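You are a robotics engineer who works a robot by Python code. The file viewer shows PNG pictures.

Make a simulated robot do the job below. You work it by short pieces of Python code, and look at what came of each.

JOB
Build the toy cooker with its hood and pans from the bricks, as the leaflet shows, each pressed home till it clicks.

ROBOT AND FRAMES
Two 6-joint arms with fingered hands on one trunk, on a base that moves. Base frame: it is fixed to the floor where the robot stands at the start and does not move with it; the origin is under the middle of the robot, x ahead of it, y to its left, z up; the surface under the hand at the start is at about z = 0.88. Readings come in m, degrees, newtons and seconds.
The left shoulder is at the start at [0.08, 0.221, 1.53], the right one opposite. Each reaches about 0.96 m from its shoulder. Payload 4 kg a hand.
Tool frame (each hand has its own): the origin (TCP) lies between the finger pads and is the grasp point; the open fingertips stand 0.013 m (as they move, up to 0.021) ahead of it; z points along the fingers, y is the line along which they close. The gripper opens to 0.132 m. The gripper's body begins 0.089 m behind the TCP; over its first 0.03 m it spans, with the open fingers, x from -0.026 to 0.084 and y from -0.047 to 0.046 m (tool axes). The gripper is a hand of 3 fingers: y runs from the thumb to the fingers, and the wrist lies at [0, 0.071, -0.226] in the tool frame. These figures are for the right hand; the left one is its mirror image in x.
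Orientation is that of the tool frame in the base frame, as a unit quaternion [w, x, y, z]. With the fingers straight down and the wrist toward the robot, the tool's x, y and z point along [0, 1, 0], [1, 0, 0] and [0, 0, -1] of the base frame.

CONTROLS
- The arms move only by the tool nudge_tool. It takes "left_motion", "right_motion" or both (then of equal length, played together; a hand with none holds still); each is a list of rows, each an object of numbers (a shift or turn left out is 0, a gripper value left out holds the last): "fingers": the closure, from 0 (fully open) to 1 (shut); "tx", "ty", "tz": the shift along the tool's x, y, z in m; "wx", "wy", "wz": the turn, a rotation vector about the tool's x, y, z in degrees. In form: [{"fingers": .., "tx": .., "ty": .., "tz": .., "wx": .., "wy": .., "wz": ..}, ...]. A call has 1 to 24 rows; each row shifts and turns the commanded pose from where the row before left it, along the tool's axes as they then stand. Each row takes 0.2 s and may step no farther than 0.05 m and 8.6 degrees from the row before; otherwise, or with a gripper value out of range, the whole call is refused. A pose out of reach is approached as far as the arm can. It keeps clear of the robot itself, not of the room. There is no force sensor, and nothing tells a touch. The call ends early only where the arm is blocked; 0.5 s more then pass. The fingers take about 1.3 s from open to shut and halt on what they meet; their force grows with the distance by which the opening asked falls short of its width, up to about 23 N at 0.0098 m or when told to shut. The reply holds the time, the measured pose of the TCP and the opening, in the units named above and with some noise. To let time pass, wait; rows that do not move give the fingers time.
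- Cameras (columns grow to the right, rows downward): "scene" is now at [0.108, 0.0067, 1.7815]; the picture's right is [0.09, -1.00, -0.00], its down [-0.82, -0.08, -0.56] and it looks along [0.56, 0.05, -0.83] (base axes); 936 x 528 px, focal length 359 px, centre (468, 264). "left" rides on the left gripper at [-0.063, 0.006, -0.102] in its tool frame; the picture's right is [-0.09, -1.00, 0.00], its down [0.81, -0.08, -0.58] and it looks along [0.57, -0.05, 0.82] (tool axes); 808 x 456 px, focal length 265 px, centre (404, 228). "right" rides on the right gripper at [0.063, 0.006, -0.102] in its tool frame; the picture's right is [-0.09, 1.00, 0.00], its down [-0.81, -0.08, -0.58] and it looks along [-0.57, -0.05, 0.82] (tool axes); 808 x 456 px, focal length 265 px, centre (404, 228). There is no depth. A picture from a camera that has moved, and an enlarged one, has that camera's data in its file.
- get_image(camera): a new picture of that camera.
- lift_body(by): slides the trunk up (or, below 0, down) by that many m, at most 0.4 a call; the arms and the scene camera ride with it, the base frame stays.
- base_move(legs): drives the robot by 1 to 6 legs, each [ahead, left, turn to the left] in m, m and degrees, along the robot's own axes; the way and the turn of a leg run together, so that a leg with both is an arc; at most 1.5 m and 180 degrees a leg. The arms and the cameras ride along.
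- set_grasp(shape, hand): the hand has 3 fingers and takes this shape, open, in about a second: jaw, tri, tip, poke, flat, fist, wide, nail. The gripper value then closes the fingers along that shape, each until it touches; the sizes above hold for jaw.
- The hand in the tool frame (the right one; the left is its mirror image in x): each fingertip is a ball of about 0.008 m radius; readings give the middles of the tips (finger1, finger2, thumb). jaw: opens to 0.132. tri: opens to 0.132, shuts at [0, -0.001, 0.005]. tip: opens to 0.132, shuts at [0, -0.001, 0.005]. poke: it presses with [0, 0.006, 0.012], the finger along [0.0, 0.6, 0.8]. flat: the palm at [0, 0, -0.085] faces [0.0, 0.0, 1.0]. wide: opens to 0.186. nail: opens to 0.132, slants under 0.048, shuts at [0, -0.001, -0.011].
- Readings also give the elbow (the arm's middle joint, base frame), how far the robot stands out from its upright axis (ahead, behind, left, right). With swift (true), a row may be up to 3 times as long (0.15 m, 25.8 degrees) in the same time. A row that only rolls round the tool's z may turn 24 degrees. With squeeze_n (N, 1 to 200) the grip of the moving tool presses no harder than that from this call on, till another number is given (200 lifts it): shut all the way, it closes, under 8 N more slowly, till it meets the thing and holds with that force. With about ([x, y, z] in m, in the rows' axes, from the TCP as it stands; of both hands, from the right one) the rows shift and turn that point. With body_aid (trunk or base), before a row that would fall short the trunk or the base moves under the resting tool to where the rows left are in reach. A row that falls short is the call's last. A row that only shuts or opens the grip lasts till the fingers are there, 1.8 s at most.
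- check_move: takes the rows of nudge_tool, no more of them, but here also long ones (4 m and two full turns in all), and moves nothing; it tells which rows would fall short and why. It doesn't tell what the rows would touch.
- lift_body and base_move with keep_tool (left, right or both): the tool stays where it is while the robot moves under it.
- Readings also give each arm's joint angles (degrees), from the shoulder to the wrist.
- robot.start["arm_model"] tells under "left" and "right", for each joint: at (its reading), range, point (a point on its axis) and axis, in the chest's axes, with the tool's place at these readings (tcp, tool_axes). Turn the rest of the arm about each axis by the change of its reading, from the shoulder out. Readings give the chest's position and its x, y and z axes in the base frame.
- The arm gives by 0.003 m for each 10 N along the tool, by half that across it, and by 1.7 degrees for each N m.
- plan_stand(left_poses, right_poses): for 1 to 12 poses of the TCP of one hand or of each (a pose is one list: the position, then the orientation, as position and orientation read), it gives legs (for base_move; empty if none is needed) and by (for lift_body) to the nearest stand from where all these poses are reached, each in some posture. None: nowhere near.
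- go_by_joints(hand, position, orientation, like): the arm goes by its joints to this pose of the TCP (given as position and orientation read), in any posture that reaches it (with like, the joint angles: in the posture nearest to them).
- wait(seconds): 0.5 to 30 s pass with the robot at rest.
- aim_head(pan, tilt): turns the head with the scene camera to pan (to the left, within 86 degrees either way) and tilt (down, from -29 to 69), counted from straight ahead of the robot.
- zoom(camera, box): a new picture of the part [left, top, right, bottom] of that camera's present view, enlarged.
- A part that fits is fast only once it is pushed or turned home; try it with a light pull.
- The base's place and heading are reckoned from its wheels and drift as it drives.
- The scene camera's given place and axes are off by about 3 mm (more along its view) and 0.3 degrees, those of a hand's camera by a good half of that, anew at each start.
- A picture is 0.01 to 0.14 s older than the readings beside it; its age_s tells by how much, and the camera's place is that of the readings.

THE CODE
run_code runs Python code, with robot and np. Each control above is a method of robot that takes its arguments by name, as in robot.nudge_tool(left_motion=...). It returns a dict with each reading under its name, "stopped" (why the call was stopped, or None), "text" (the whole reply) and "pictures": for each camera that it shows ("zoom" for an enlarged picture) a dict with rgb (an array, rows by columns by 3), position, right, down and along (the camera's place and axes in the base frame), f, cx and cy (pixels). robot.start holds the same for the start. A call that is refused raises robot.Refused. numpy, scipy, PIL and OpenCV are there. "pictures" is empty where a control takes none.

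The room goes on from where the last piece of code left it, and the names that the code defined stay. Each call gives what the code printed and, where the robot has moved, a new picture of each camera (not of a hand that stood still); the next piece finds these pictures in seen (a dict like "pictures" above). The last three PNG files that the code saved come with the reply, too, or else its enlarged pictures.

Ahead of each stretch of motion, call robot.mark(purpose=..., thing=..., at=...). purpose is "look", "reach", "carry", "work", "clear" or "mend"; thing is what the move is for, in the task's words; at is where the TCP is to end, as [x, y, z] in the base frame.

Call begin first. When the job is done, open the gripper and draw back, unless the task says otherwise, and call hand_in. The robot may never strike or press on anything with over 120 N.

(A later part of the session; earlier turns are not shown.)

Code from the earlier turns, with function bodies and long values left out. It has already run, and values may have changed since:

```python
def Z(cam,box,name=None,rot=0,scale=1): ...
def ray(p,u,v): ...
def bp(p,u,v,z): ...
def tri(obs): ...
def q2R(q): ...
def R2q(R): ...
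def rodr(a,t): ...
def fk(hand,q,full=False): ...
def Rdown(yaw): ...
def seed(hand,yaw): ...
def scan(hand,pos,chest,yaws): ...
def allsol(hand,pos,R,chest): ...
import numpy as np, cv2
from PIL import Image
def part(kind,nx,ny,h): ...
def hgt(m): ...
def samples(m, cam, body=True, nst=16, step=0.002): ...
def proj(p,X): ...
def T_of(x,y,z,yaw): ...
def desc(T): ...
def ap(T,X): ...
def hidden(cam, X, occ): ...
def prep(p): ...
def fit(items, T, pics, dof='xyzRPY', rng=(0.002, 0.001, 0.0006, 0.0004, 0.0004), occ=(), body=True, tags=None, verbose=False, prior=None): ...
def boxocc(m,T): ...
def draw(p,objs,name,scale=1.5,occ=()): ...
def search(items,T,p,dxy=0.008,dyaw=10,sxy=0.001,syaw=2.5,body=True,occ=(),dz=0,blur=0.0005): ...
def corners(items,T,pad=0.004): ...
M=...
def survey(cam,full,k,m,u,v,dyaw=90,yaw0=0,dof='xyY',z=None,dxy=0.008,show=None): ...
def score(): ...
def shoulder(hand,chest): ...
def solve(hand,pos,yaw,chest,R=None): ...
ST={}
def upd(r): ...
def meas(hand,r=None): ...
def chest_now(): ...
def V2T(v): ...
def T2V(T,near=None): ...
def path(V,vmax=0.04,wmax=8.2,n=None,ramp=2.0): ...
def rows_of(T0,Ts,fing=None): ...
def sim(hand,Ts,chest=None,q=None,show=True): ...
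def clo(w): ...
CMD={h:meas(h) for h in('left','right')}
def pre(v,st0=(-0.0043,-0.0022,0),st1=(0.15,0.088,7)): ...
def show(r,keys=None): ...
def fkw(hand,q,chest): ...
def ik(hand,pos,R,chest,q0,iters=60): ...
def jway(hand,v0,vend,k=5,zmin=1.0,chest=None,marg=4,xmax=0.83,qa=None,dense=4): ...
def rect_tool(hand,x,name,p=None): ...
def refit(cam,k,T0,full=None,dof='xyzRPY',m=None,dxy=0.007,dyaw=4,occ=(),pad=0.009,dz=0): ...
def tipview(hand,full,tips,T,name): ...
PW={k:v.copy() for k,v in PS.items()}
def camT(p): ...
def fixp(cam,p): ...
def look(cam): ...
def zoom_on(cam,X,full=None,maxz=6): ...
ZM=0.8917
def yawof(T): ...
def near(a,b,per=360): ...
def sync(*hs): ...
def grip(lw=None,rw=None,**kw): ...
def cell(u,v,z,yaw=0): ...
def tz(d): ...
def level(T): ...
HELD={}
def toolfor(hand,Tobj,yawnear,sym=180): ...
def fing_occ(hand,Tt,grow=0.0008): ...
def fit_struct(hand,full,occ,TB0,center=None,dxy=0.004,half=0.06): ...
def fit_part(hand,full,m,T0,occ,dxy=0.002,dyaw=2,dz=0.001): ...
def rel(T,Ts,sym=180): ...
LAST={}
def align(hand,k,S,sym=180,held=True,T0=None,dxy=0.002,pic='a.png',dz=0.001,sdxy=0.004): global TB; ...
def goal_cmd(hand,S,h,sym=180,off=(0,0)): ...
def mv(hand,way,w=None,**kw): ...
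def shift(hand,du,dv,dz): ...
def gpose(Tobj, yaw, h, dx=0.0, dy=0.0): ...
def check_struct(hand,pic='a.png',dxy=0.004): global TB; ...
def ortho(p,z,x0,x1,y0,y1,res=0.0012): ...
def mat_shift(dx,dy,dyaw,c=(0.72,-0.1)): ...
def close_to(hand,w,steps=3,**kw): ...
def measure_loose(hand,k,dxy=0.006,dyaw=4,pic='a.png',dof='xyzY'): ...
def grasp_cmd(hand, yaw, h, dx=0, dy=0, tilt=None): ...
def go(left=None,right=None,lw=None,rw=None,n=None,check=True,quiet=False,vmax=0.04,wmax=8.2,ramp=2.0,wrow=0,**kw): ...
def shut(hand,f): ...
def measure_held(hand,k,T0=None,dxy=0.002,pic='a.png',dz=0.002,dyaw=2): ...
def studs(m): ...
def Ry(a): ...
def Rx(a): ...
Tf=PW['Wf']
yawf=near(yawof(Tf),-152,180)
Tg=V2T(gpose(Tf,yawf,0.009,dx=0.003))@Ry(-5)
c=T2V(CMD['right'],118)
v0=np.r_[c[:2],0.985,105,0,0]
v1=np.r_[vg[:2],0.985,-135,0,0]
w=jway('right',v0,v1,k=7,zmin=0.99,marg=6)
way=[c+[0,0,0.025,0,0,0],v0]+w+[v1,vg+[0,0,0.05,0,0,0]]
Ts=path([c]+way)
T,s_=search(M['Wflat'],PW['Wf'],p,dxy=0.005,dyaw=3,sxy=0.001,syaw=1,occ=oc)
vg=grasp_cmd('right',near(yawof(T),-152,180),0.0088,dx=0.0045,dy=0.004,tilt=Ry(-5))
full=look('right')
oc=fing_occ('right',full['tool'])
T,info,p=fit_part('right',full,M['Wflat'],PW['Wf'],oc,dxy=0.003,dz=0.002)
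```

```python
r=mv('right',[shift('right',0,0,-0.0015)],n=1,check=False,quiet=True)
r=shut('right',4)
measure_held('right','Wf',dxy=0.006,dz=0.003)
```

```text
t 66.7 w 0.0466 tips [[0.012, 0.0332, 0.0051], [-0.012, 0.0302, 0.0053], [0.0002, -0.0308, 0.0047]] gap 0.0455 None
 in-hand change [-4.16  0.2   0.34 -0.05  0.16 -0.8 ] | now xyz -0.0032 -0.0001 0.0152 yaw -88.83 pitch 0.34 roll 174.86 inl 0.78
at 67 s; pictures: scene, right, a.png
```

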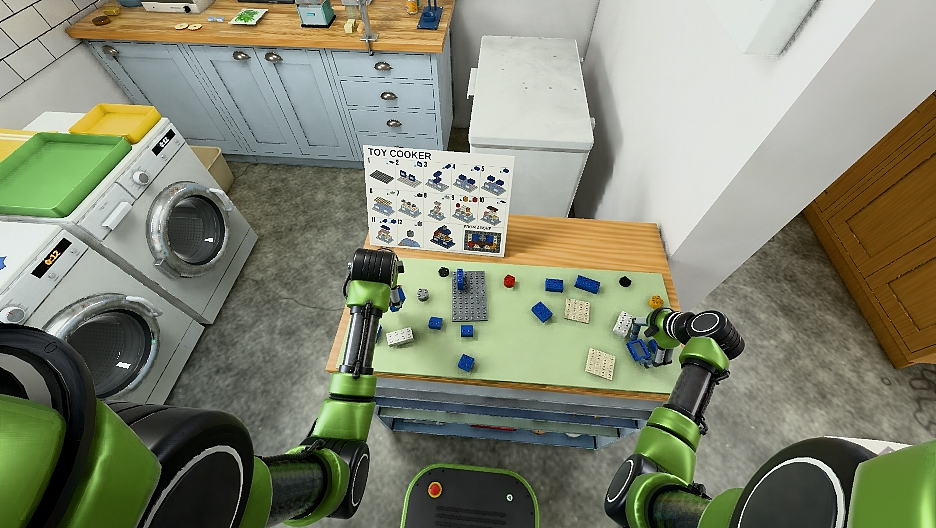

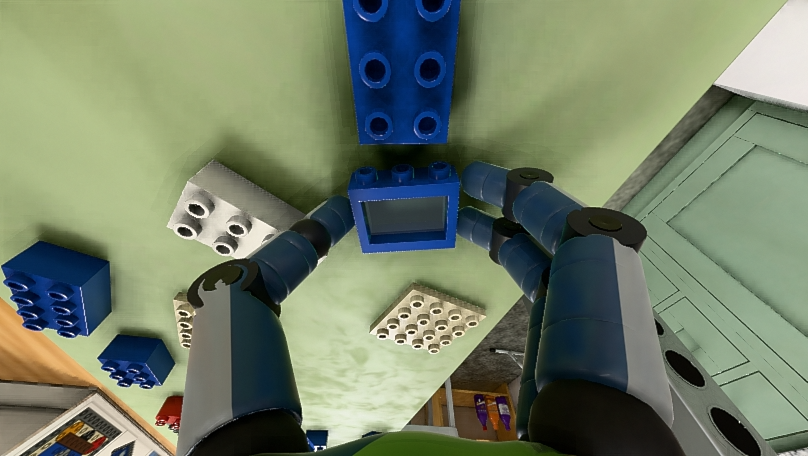

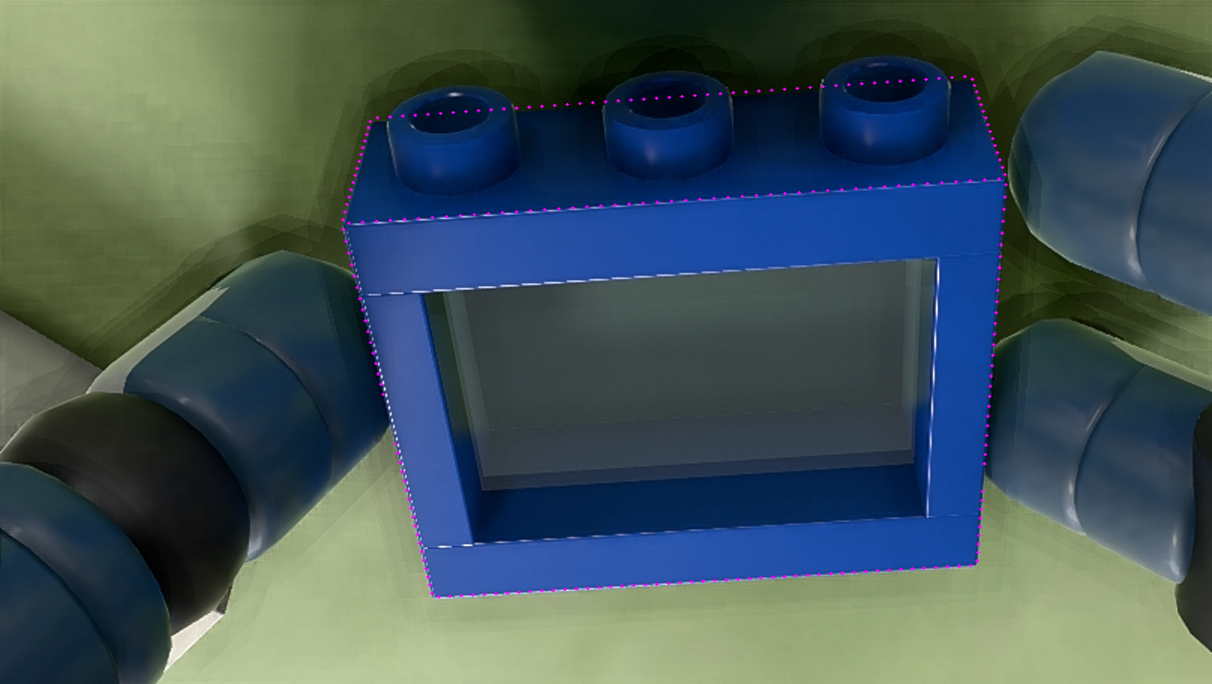

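```python
r=mv('right',[shift('right',0,0,0.004),shift('right',0,0,0.03)],vmax=0.007,check=False,squeeze_n=5);print(r['right_fingertips'])
measure_held('right','Wf',dxy=0.003,dz=0.002,dyaw=4)
```

```text
t 68.5 right 6 rows; meas [   0.6822   -0.2486    0.9344 -152.419     4.4111    2.4172] err mm [-0.1 -0.8  0.3] w 0.0323 chest z 1.5306
[[0.0121, 0.0097, 0.0042], [-0.0118, 0.0279, 0.005], [0.0002, -0.0308, 0.0047]]
 in-hand change [-2.18  1.26 -0.58  6.65 -0.13  2.67] | now xyz -0.0045 0.0021 0.0159 yaw -91.50 pitch 0.38 roll -178.51 inl 0.19
at 70 s; pictures: scene, right, a.png
```

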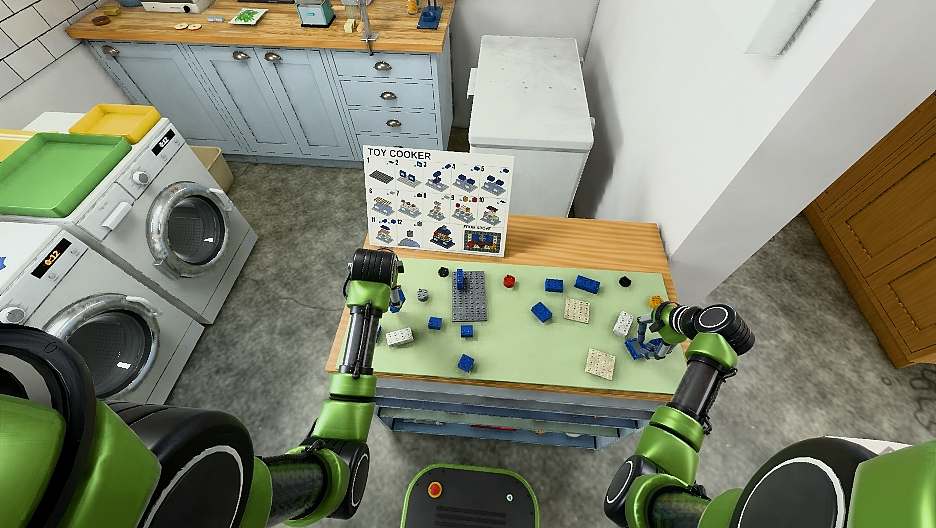

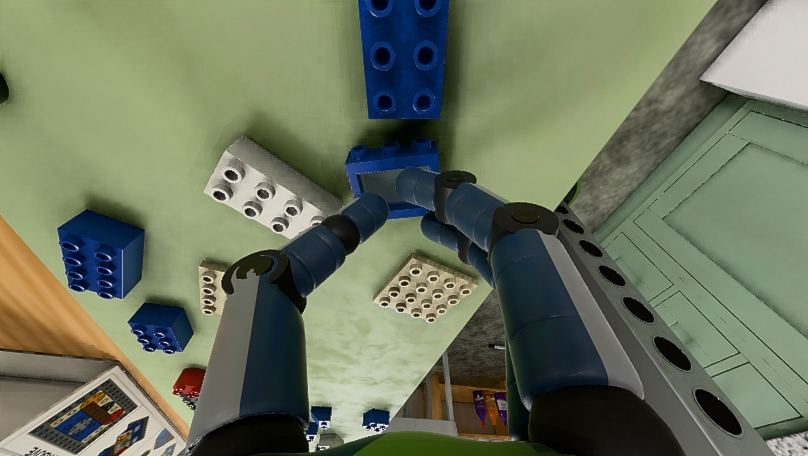

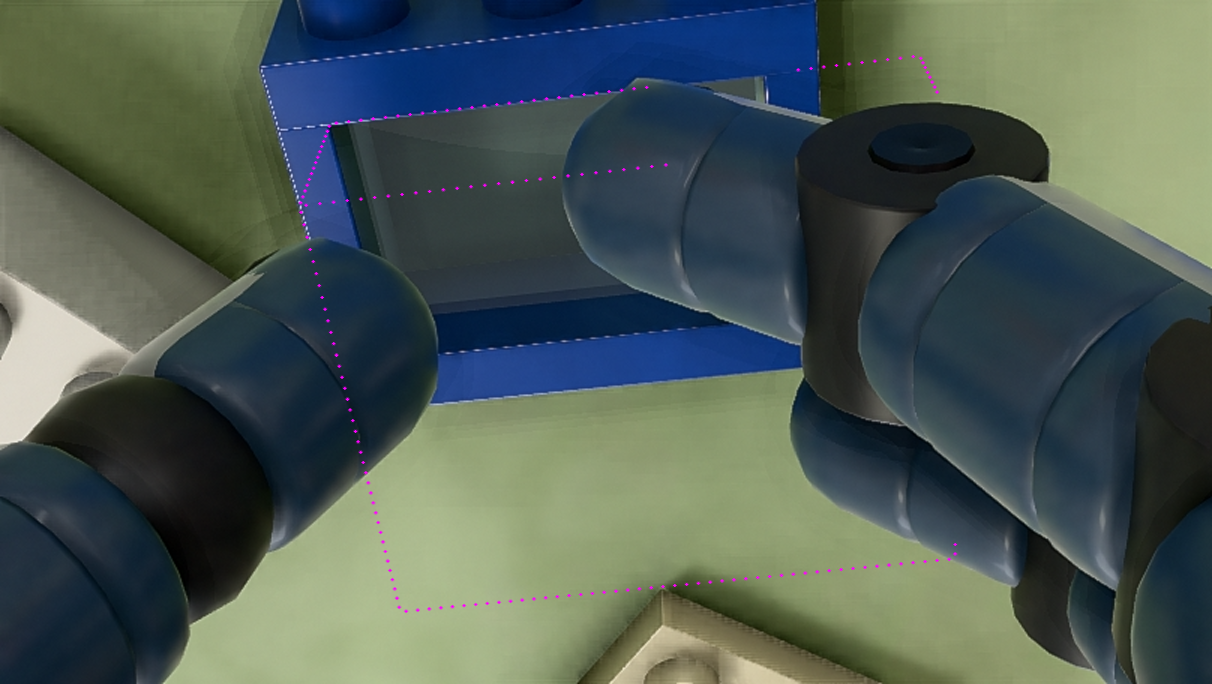

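```python
full=look('right');oc=fing_occ('right',full['tool'])
T0=PW['Wf']@T_of(-0.004,0,0,0)
p=zoom_on('right',corners(M['Wflat'],T0,0.012),full)
T,s_=search(M['Wflat'],T0,p,dxy=0.005,dyaw=4,sxy=0.001,syaw=1)
T,info=fit(M['Wflat'],T,[p],dof='xyzY',tags=(2,3,4));print(desc(T),info,s_);PW['Wf']=T
draw(p,[(M['Wflat'],T)],'b.png',1);LAST.update(T=T,Tt=full['tool'])
assert info['inl']>0.4
vg=grasp_cmd('right',near(yawof(T),-152,180),0.0105,dx=0.0035,dy=0.001)
c=T2V(CMD['right'],-152)
robot.mark(purpose='mend',thing='fallen window brick',at=list(vg[:3]))
r=mv('right',[vg+[0,0,0.03,0,0,0],vg+[0,0,0.022,0,0,0],vg],w=0.06,vmax=0.006,wmax=2,check=False)
full=look('right');oc=fing_occ('right',full['tool'])
T,info,p=fit_part('right',full,M['Wflat'],PW['Wf'],oc,dxy=0.003,dz=0.002);print(desc(T),info,desc(np.linalg.inv(full['tool'])@T))
HELD['right']=np.linalg.inv(full['tool'])@T
draw(p,[(M['Wflat'],T)],'a.png',1)
```

```text
xyz 0.6849 -0.2422 0.8910 yaw 29.21 pitch 0.00 roll 0.00 {'n': 121, 'inl': 0.6033057851239669, 'rms': 0.05945155444041006} 0.20882866652735627
 t 72.4 right 9 rows; meas [   0.6851   -0.2458    0.907  -150.9253   -0.3137   -0.0814] err mm [-0.1 -1.2  0.4] w 0.0594 chest z 1.5306
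xyz 0.6845 -0.2425 0.8908 yaw 29.07 pitch 0.05 roll -0.04 {'n': 121, 'inl': 0.8842975206611571, 'rms': 0.03738133447059354} xyz -0.0030 -0.0014 0.0155 yaw -89.97 pitch -0.16 roll -179.69
at 72 s; pictures: scene, right, left, b.png, a.png
```

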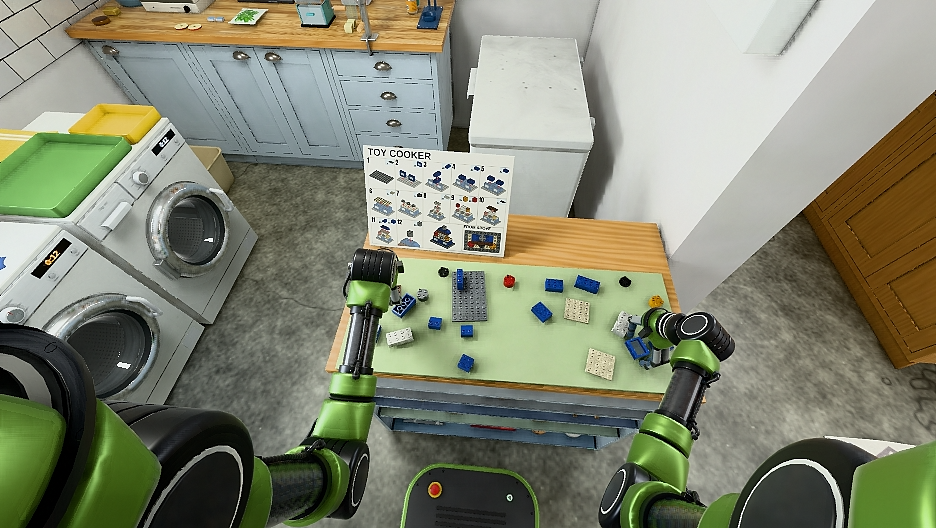

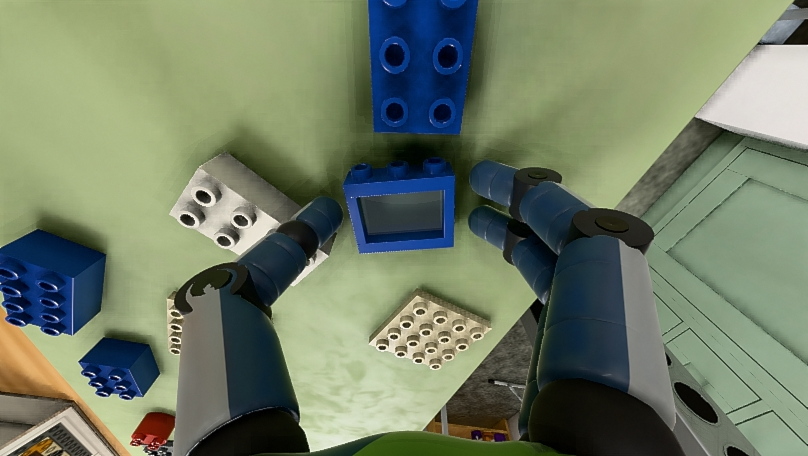

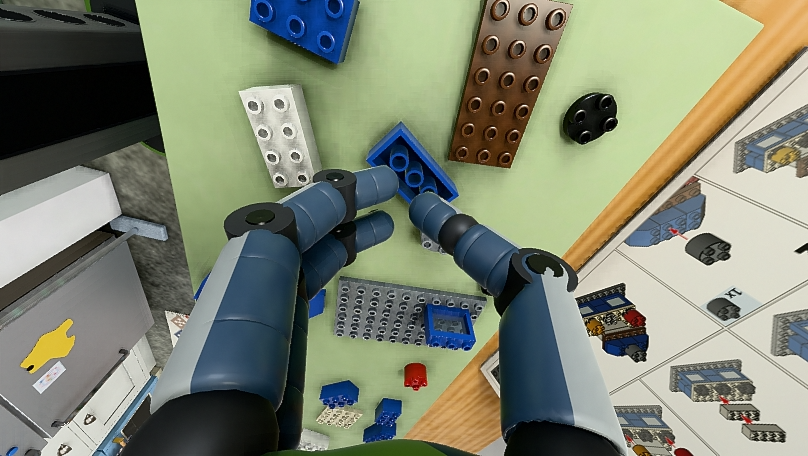

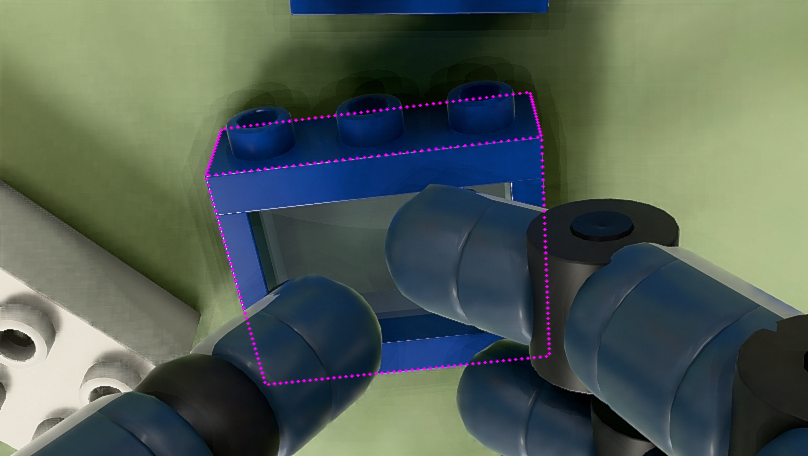

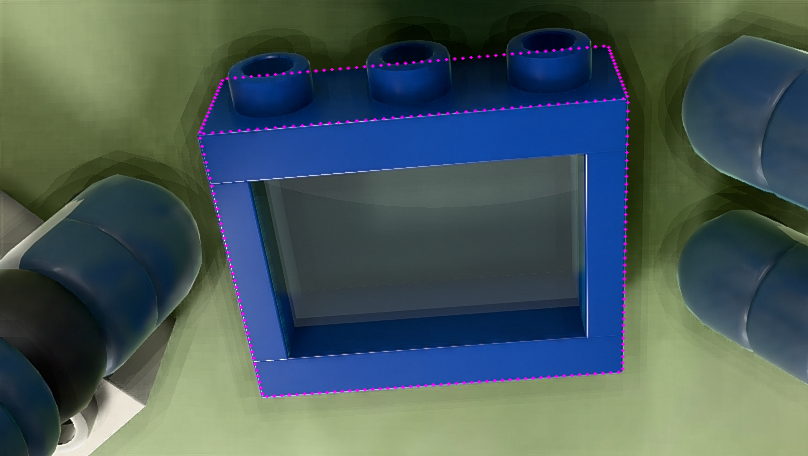

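```python
robot.mark(purpose='mend',thing='fallen window brick',at=[0.685,-0.246,0.907])
r=close_to('right',0.039,4,squeeze_n=4)
measure_held('right','Wf',dxy=0.003,dz=0.003)
fL=look('left')
p=zoom_on('left',corners(M['B24'],T_of(0.68,0.37,ZM,-25),0.012),fL);Image.fromarray(p['rgb']).resize((1212,684)).save('b.png')
```

```text
t 74.5 w 0.0428 tips [[0.0123, 0.0302, 0.0051], [-0.0112, 0.0295, 0.0051], [0.0009, -0.0275, 0.0033]] gap 0.0403 None
 in-hand change [-3.04  1.69 -2.41  0.32  0.39  0.68] | now xyz -0.0047 0.0016 0.0179 yaw -90.66 pitch -0.54 roll -179.37 inl 0.81
at 78 s; pictures: scene, right, left, a.png, b.png
```

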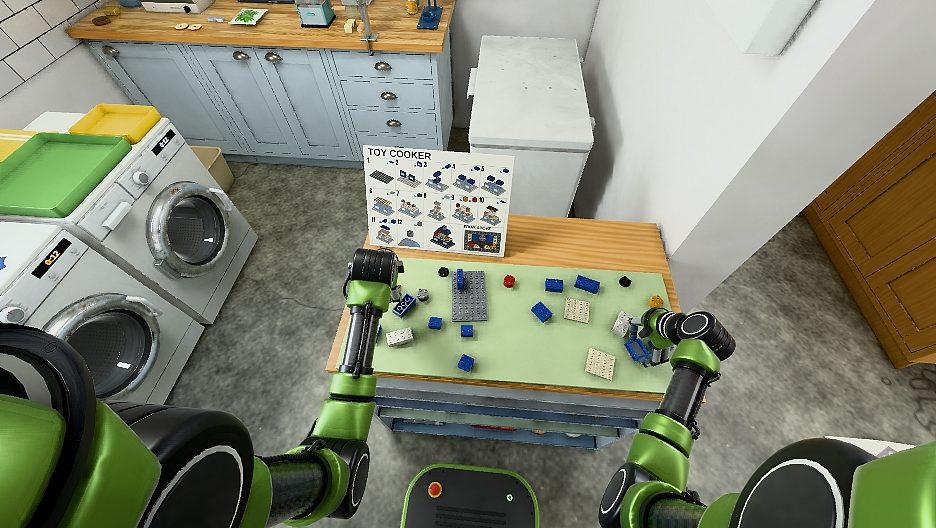

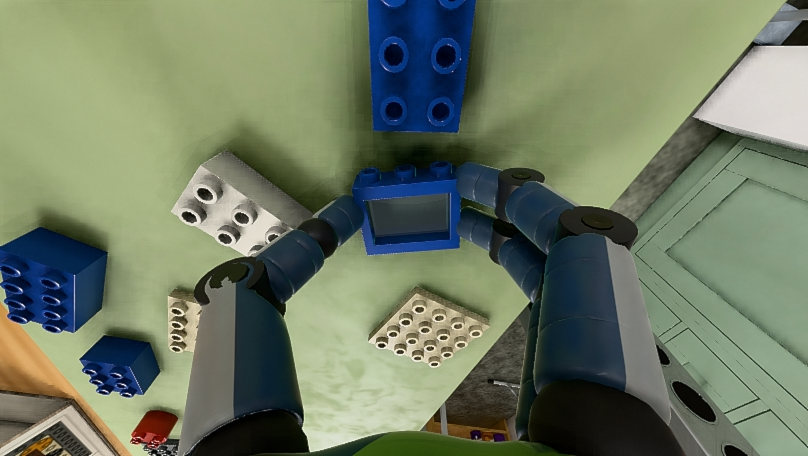

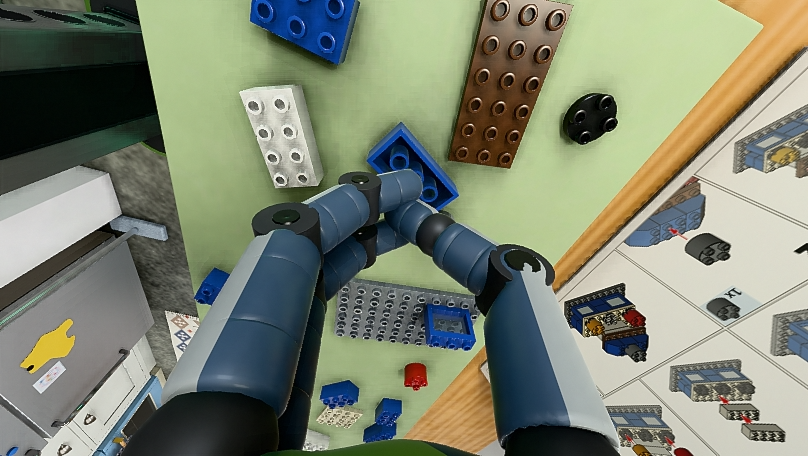

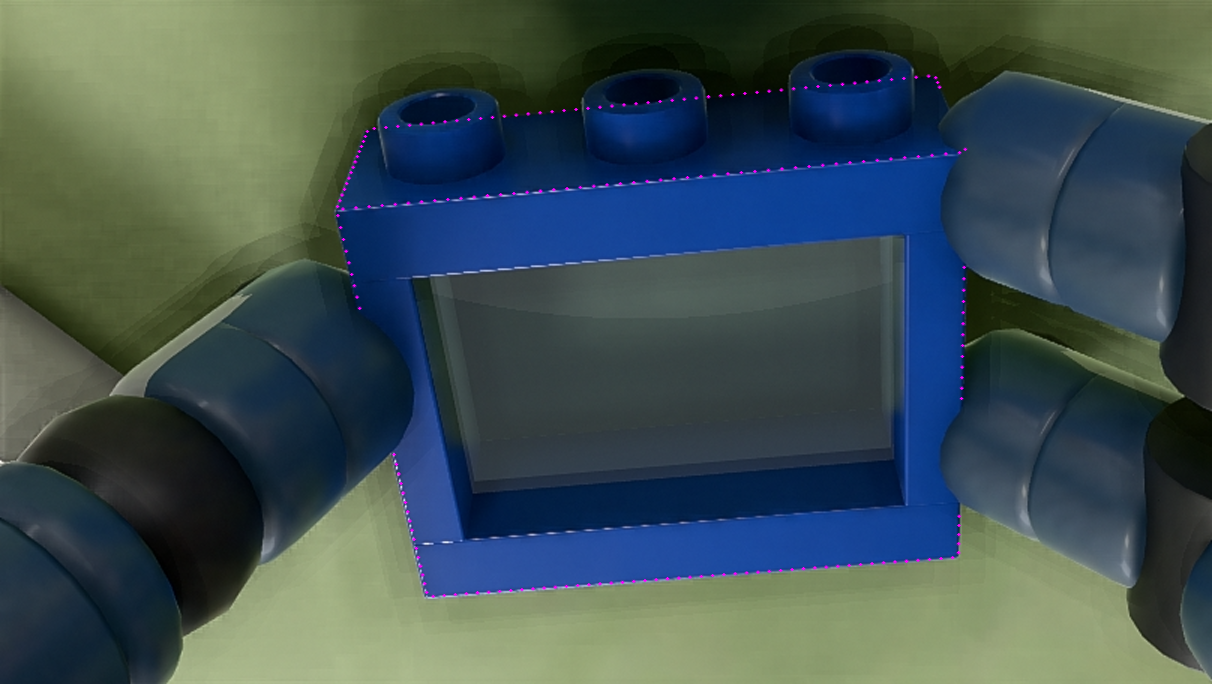

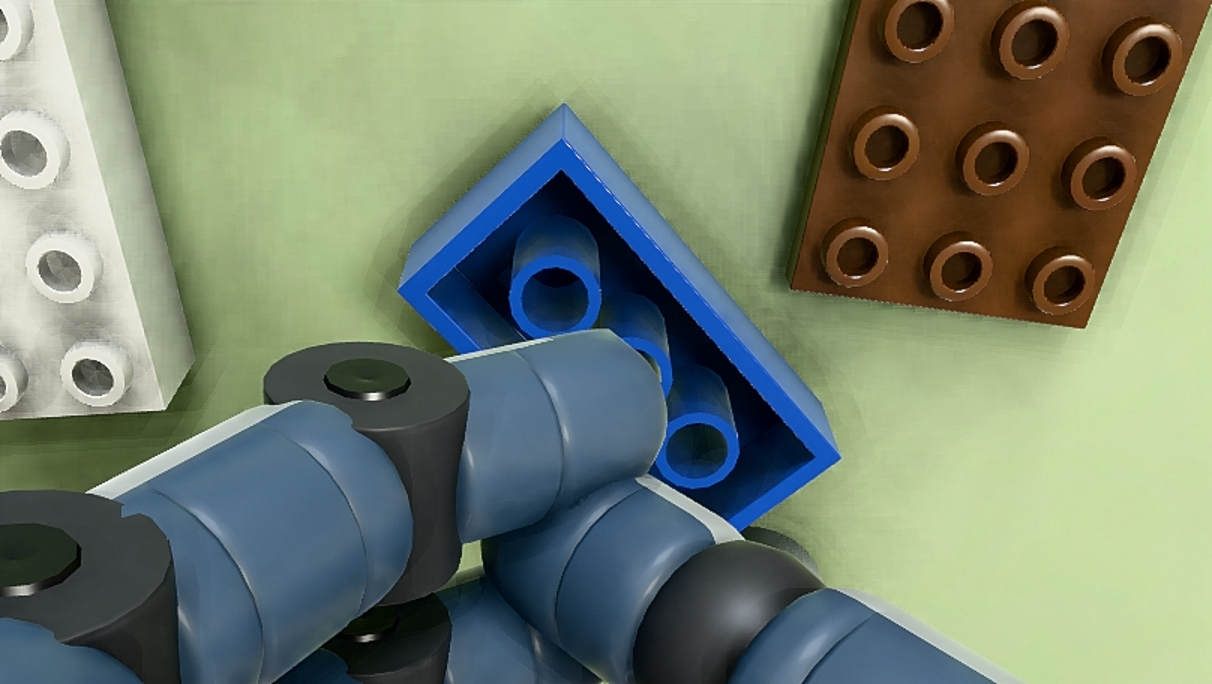

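```python
full=LAST['full'];Tt=full['tool']
T,_=refit('right','B23c',PW['B23c'],full,dof='xyzY');print('B23c in tool',desc(np.linalg.inv(Tt)@T))
r=mv('right',[shift('right',0,0,0.004),shift('right',0,0,0.02)],vmax=0.007,check=False);print(r['right_fingertips'])
measure_held('right','Wf',dxy=0.003,dz=0.003,dyaw=4)
```

```text
right B23c xyz 0.7041 -0.3014 0.8914 yaw -67.17 pitch 0.00 roll 0.00 {'n': 186, 'inl': 0.941, 'rms': 0.038} 0.37
B23c in tool xyz 0.0592 0.0098 0.0178 yaw 6.45 pitch -0.46 roll 179.93
 t 82.1 right 4 rows; meas [   0.684    -0.2439    0.927  -150.8265   -0.2149   -0.1397] err mm [-1.2  0.7  0.4] w 0.0382 chest z 1.5296
[[0.0109, 0.0265, 0.0046], [-0.0118, 0.0271, 0.0045], [-0.0001, -0.0286, 0.0041]]
 in-hand change [-3.26  2.82 -3.28  2.9   3.19  0.61] | now xyz -0.0075 0.0050 0.0211 yaw -91.39 pitch -3.71 roll -176.44 inl 0.56
at 83 s; pictures: scene, right, a.png
```

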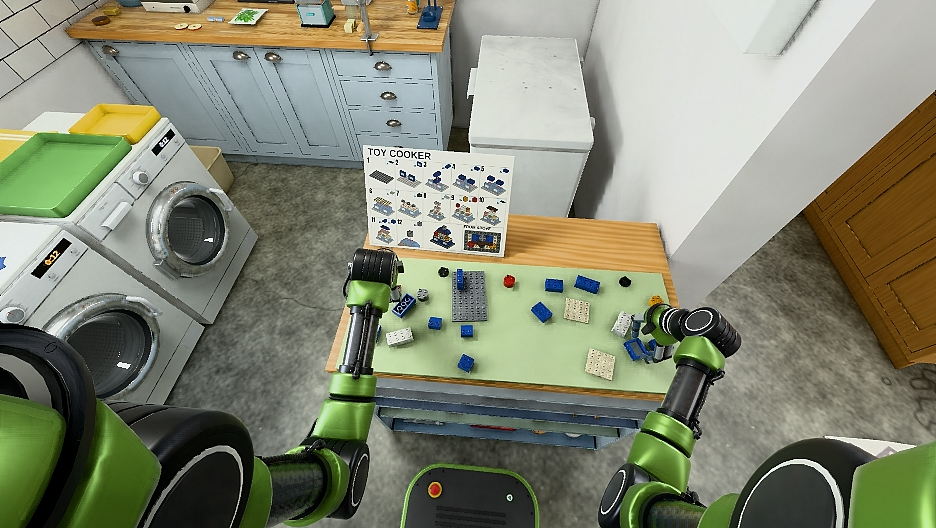

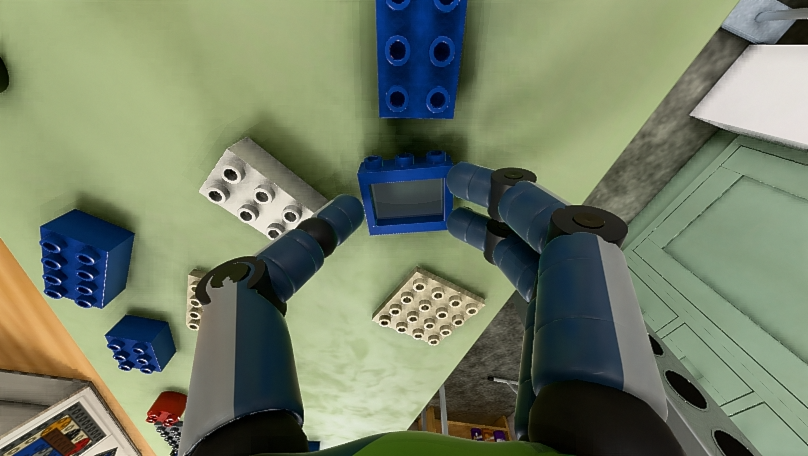

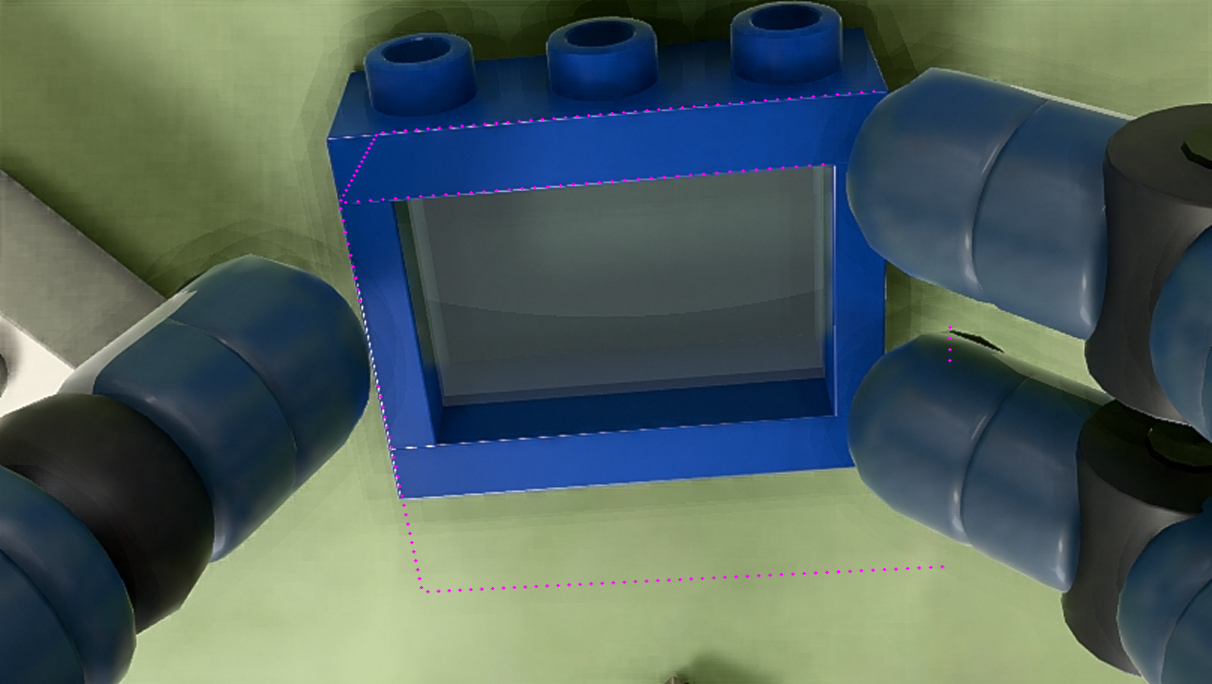

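```python
fS=look('scene');fR=look('right');Tt=fR['tool']
p=zoom_on('scene',ap(Tt,[[x,y,z] for x in(-0.02,0.02) for y in(-0.06,0.06) for z in (-0.05,0.03)]),fS)
U=proj(p,ap(Tt,[[0,0,0]]))[0];x0=int(U[0]-130);y0=int(U[1]-110)
Image.fromarray(p['rgb'][y0:y0+220,x0:x0+300]).resize((1500,1100),Image.LANCZOS).save('a.png')
import glob;fs=sorted(glob.glob('pics/*scene*'));print(fs[-14:])
ims=[np.array(Image.open(f).convert('RGB'))[275:325,375:435] for f in fs[-12:]]
Image.fromarray(np.vstack([np.hstack(ims[:6]),np.hstack(ims[6:])])).resize((1800,500),Image.LANCZOS).save('b.png')
```

```text
['pics/266_scene.json', 'pics/266_scene.png', 'pics/271_scene.json', 'pics/271_scene.png', 'pics/275_scene.json', 'pics/275_scene.png', 'pics/281_scene.json', 'pics/281_scene.png', 'pics/287_scene.json', 'pics/287_scene.png', 'pics/292_scene.json', 'pics/292_scene.png', 'pics/293_scene.json', 'pics/293_scene.png']
Traceback (most recent call last):
  File "code62", line 7, in <module>
    ims=[np.array(Image.open(f).convert('RGB'))[275:325,375:435] for f in fs[-12:]]
                  ~~~~~~~~~~^^^
PIL.UnidentifiedImageError: cannot identify image file 'pics/271_scene.json'
at 86 s; pictures: a.png
```

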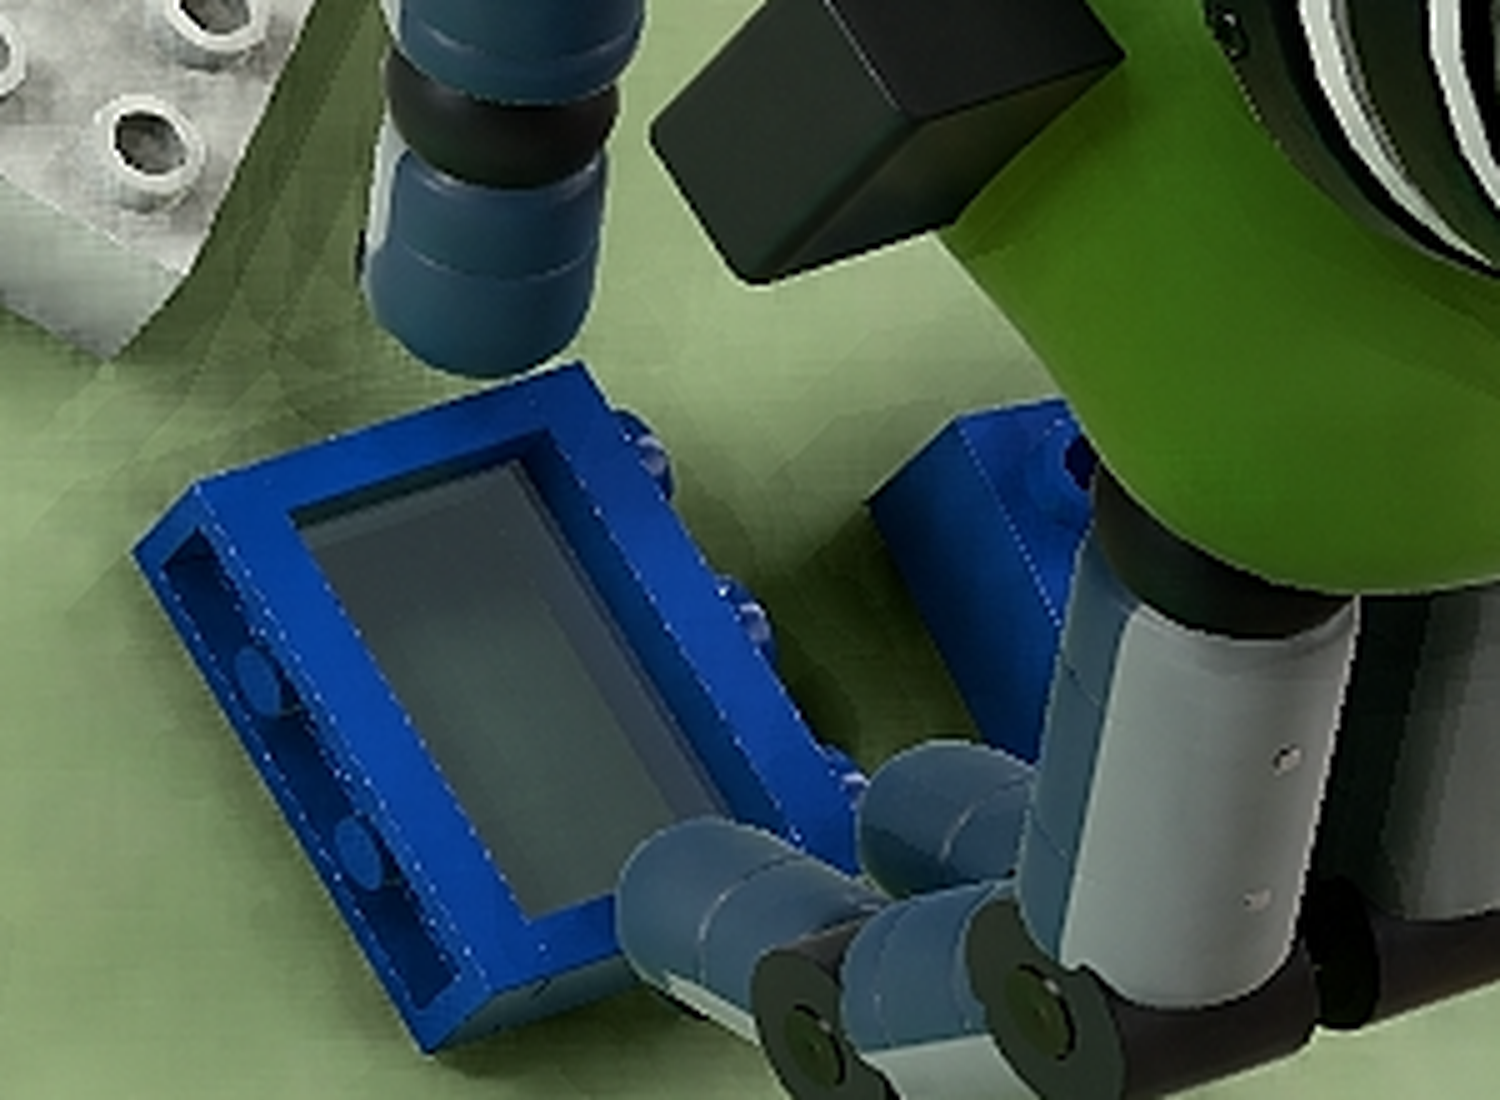

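```python
fs=sorted(glob.glob('pics/*scene.png'));print(fs[-12:])
ims=[np.array(Image.open(f).convert('RGB'))[277:322,380:425] for f in fs[-12:]]
Image.fromarray(np.vstack([np.hstack(ims[:6]),np.hstack(ims[6:])])).resize((1800,600),Image.LANCZOS).save('b.png')
```

```text
['pics/237_scene.png', 'pics/242_scene.png', 'pics/246_scene.png', 'pics/251_scene.png', 'pics/262_scene.png', 'pics/266_scene.png', 'pics/271_scene.png', 'pics/275_scene.png', 'pics/281_scene.png', 'pics/287_scene.png', 'pics/292_scene.png', 'pics/293_scene.png']
at 86 s; pictures: b.png
```

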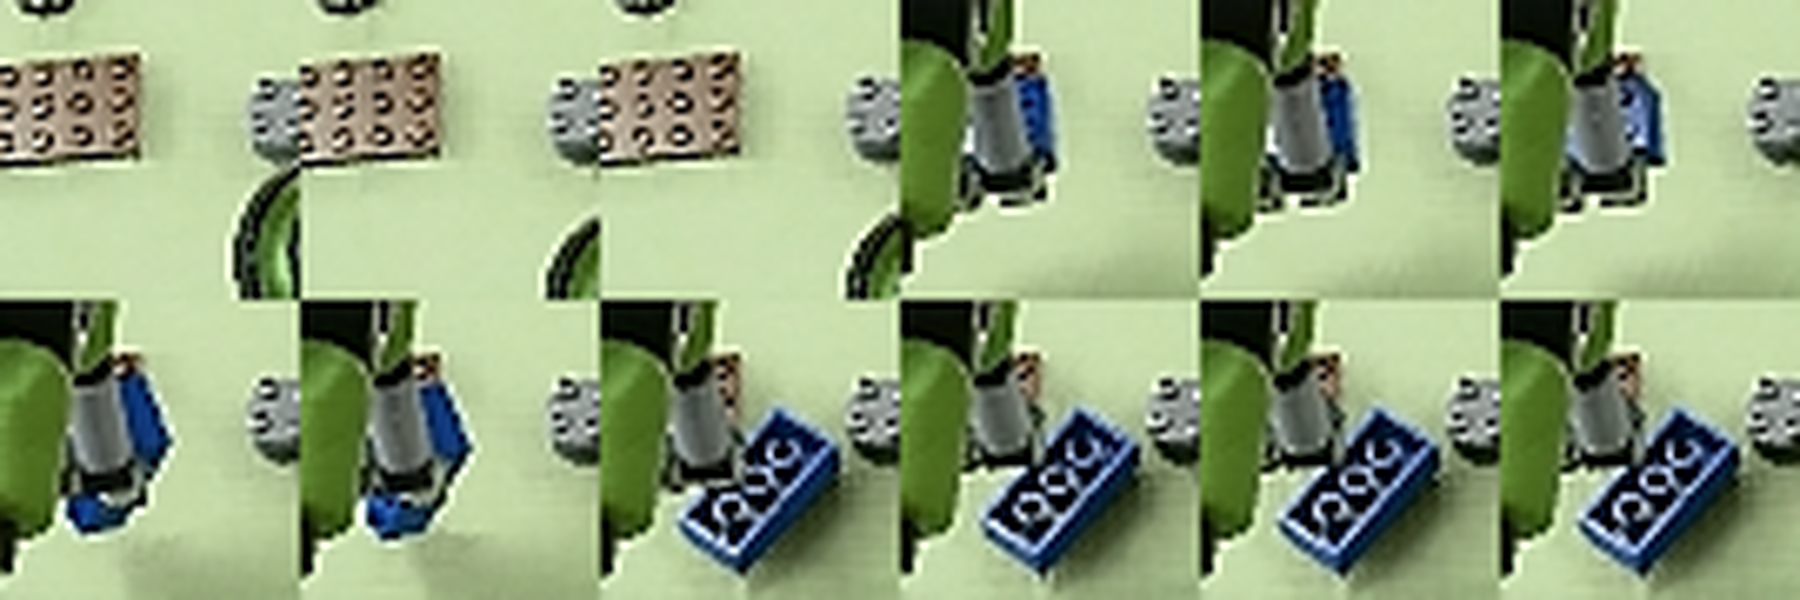

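```python
full=look('right');oc=fing_occ('right',full['tool'])
T0=PW['Wf']@T_of(-0.003,0.001,0,0)
p=zoom_on('right',corners(M['Wflat'],T0,0.012),full)
T,s_=search(M['Wflat'],T0,p,dxy=0.005,dyaw=4,sxy=0.001,syaw=1,occ=oc)
T,info=fit(M['Wflat'],T,[p],dof='xyzY',tags=(2,3,4),occ=oc);print(desc(T),info,s_);PW['Wf']=T
LAST.update(T=T,Tt=full['tool'])
assert info['inl']>0.6
vg=grasp_cmd('right',near(yawof(T),-152,180),0.0097,dx=0.003,dy=0.0)
robot.mark(purpose='mend',thing='fallen window brick',at=list(vg[:3]))
cl_=T2V(CMD['left'],-160)
r=go(right=[vg+[0,0,0.021,0,0,0],vg+[0,0,0.017,0,0,0],vg],left=[cl_],rw=0.058,lw=0.05,n=7,check=False,squeeze_n=10)
full=look('right');oc=fing_occ('right',full['tool'])
T,info,p=fit_part('right',full,M['Wflat'],PW['Wf'],oc,dxy=0.003,dz=0.002);print(desc(T),info,desc(np.linalg.inv(full['tool'])@T))
HELD['right']=np.linalg.inv(full['tool'])@T;print(ST['right_fingertips'])
```

```text
xyz 0.6806 -0.2389 0.8905 yaw 29.05 pitch 0.00 roll 0.00 {'n': 97, 'inl': 0.8556701030927835, 'rms': 0.053125833504181576} 0.3393261136196371
 t 91.1 left 7 rows; meas [   0.6655    0.3882    0.9855 -160.0497   -0.2253   -0.1219] err mm [0.5 3.2 0.5] w 0.0503 chest z 1.5296
 t 91.1 right 7 rows; meas [   0.682    -0.2417    0.9075 -150.7685    0.2556   -0.0171] err mm [-0.4  0.2  1.8] w 0.0575 chest z 1.5296
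xyz 0.6793 -0.2379 0.8906 yaw 28.96 pitch 0.03 roll 0.07 {'n': 121, 'inl': 0.8677685950413223, 'rms': 0.03768879012547342} xyz -0.0027 0.0001 0.0154 yaw -89.83 pitch -0.22 roll 179.90
[[0.0116, 0.0365, 0.0043], [-0.0122, 0.0366, 0.0051], [0.0004, -0.0374, 0.0037]]
at 91 s; pictures: scene, right, left, 297_zoom.png, 300_zoom.png
```

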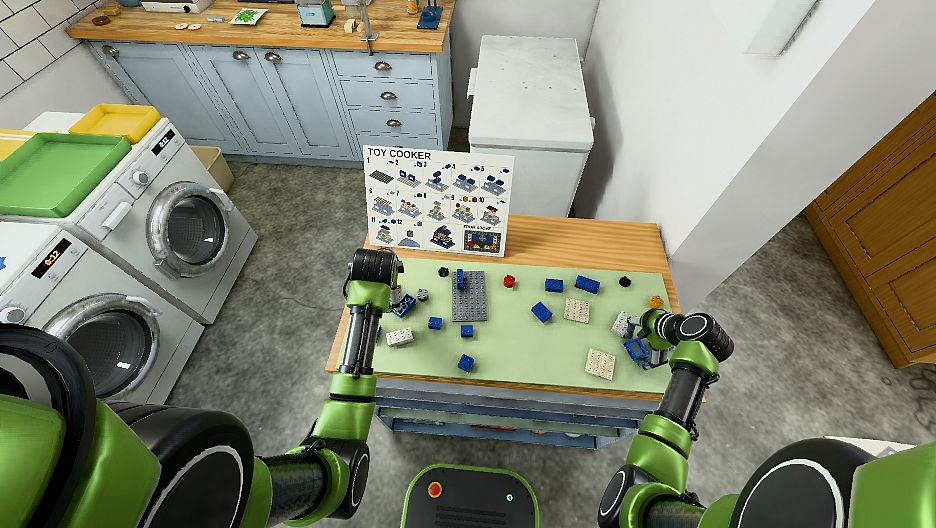

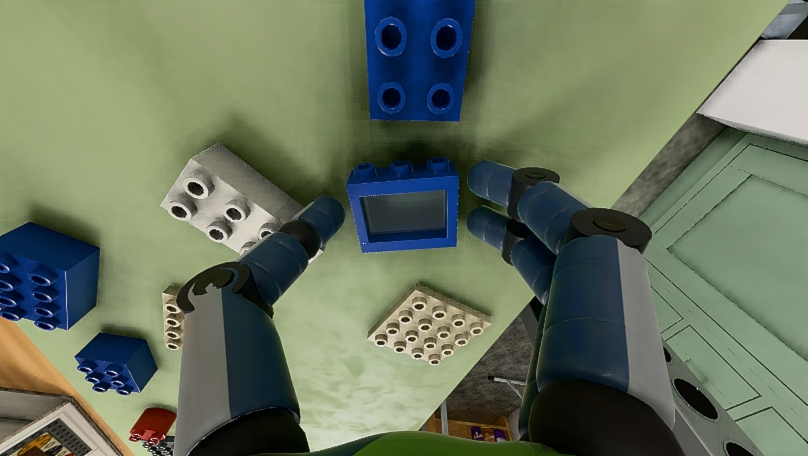

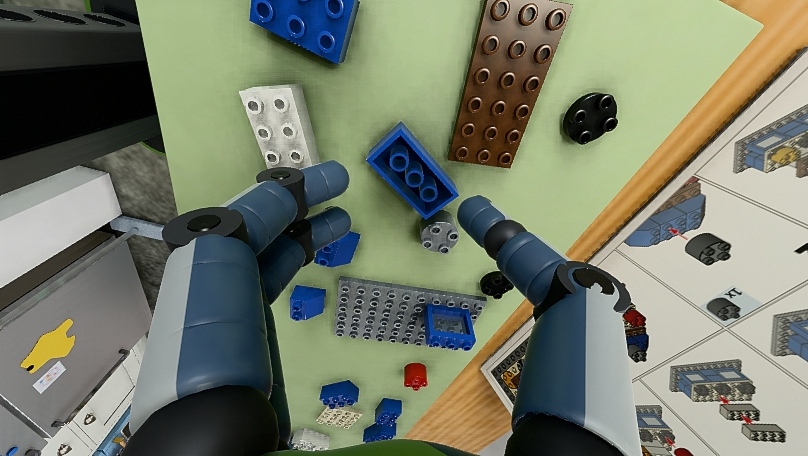

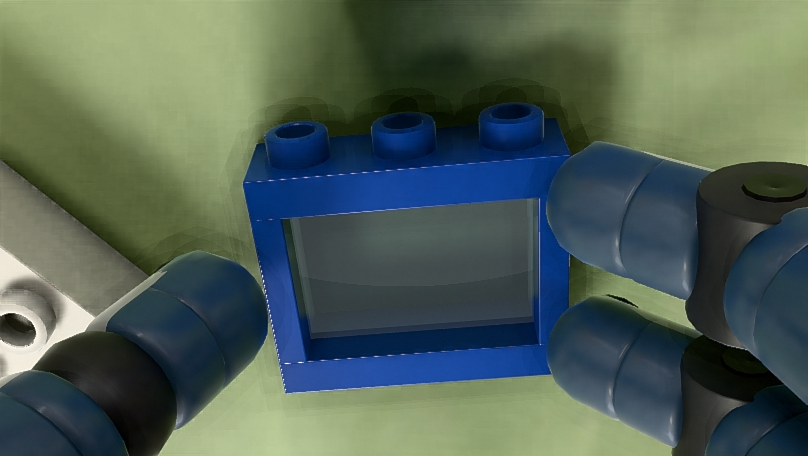

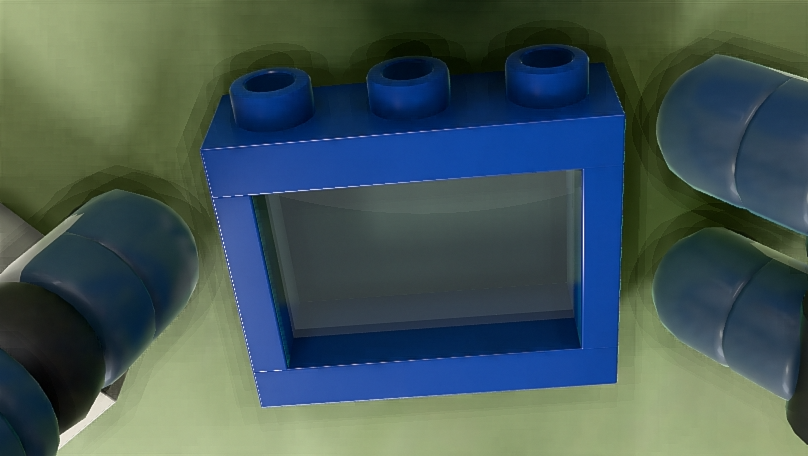

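```python
r=mv('right',[shift('right',0,0,-0.002)],n=1,check=False);print(r['right_fingertips'])
full=look('right');oc=fing_occ('right',full['tool'])
T,info,p=fit_part('right',full,M['Wflat'],full['tool']@HELD['right'],oc,dxy=0.002,dz=0.002);print(info,desc(np.linalg.inv(full['tool'])@T))
HELD['right']=np.linalg.inv(full['tool'])@T
p=zoom_on('scene',ap(full['tool'],[[x,y,z] for x in(-0.02,0.02) for y in(-0.06,0.06) for z in (-0.05,0.03)]))
U=proj(p,ap(full['tool'],[[0,0,0]]))[0];x0=int(U[0]-130);y0=int(U[1]-110)
Image.fromarray(p['rgb'][y0:y0+220,x0:x0+300]).resize((1200,880),Image.LANCZOS).save('a.png')
```

```text
t 91.7 right 1 rows; meas [   0.6816   -0.2417    0.9071 -150.7685    0.        0.    ] err mm [-0.8  0.2  3.4] w 0.0581 chest z 1.5304
[[0.0116, 0.0365, 0.0043], [-0.0122, 0.0366, 0.0051], [0.0004, -0.0374, 0.0037]]
{'n': 121, 'inl': 0.8842975206611571, 'rms': 0.03855086017923387} xyz -0.0025 -0.0003 0.0150 yaw -89.84 pitch -0.04 roll 179.96
at 92 s; pictures: scene, a.png
```

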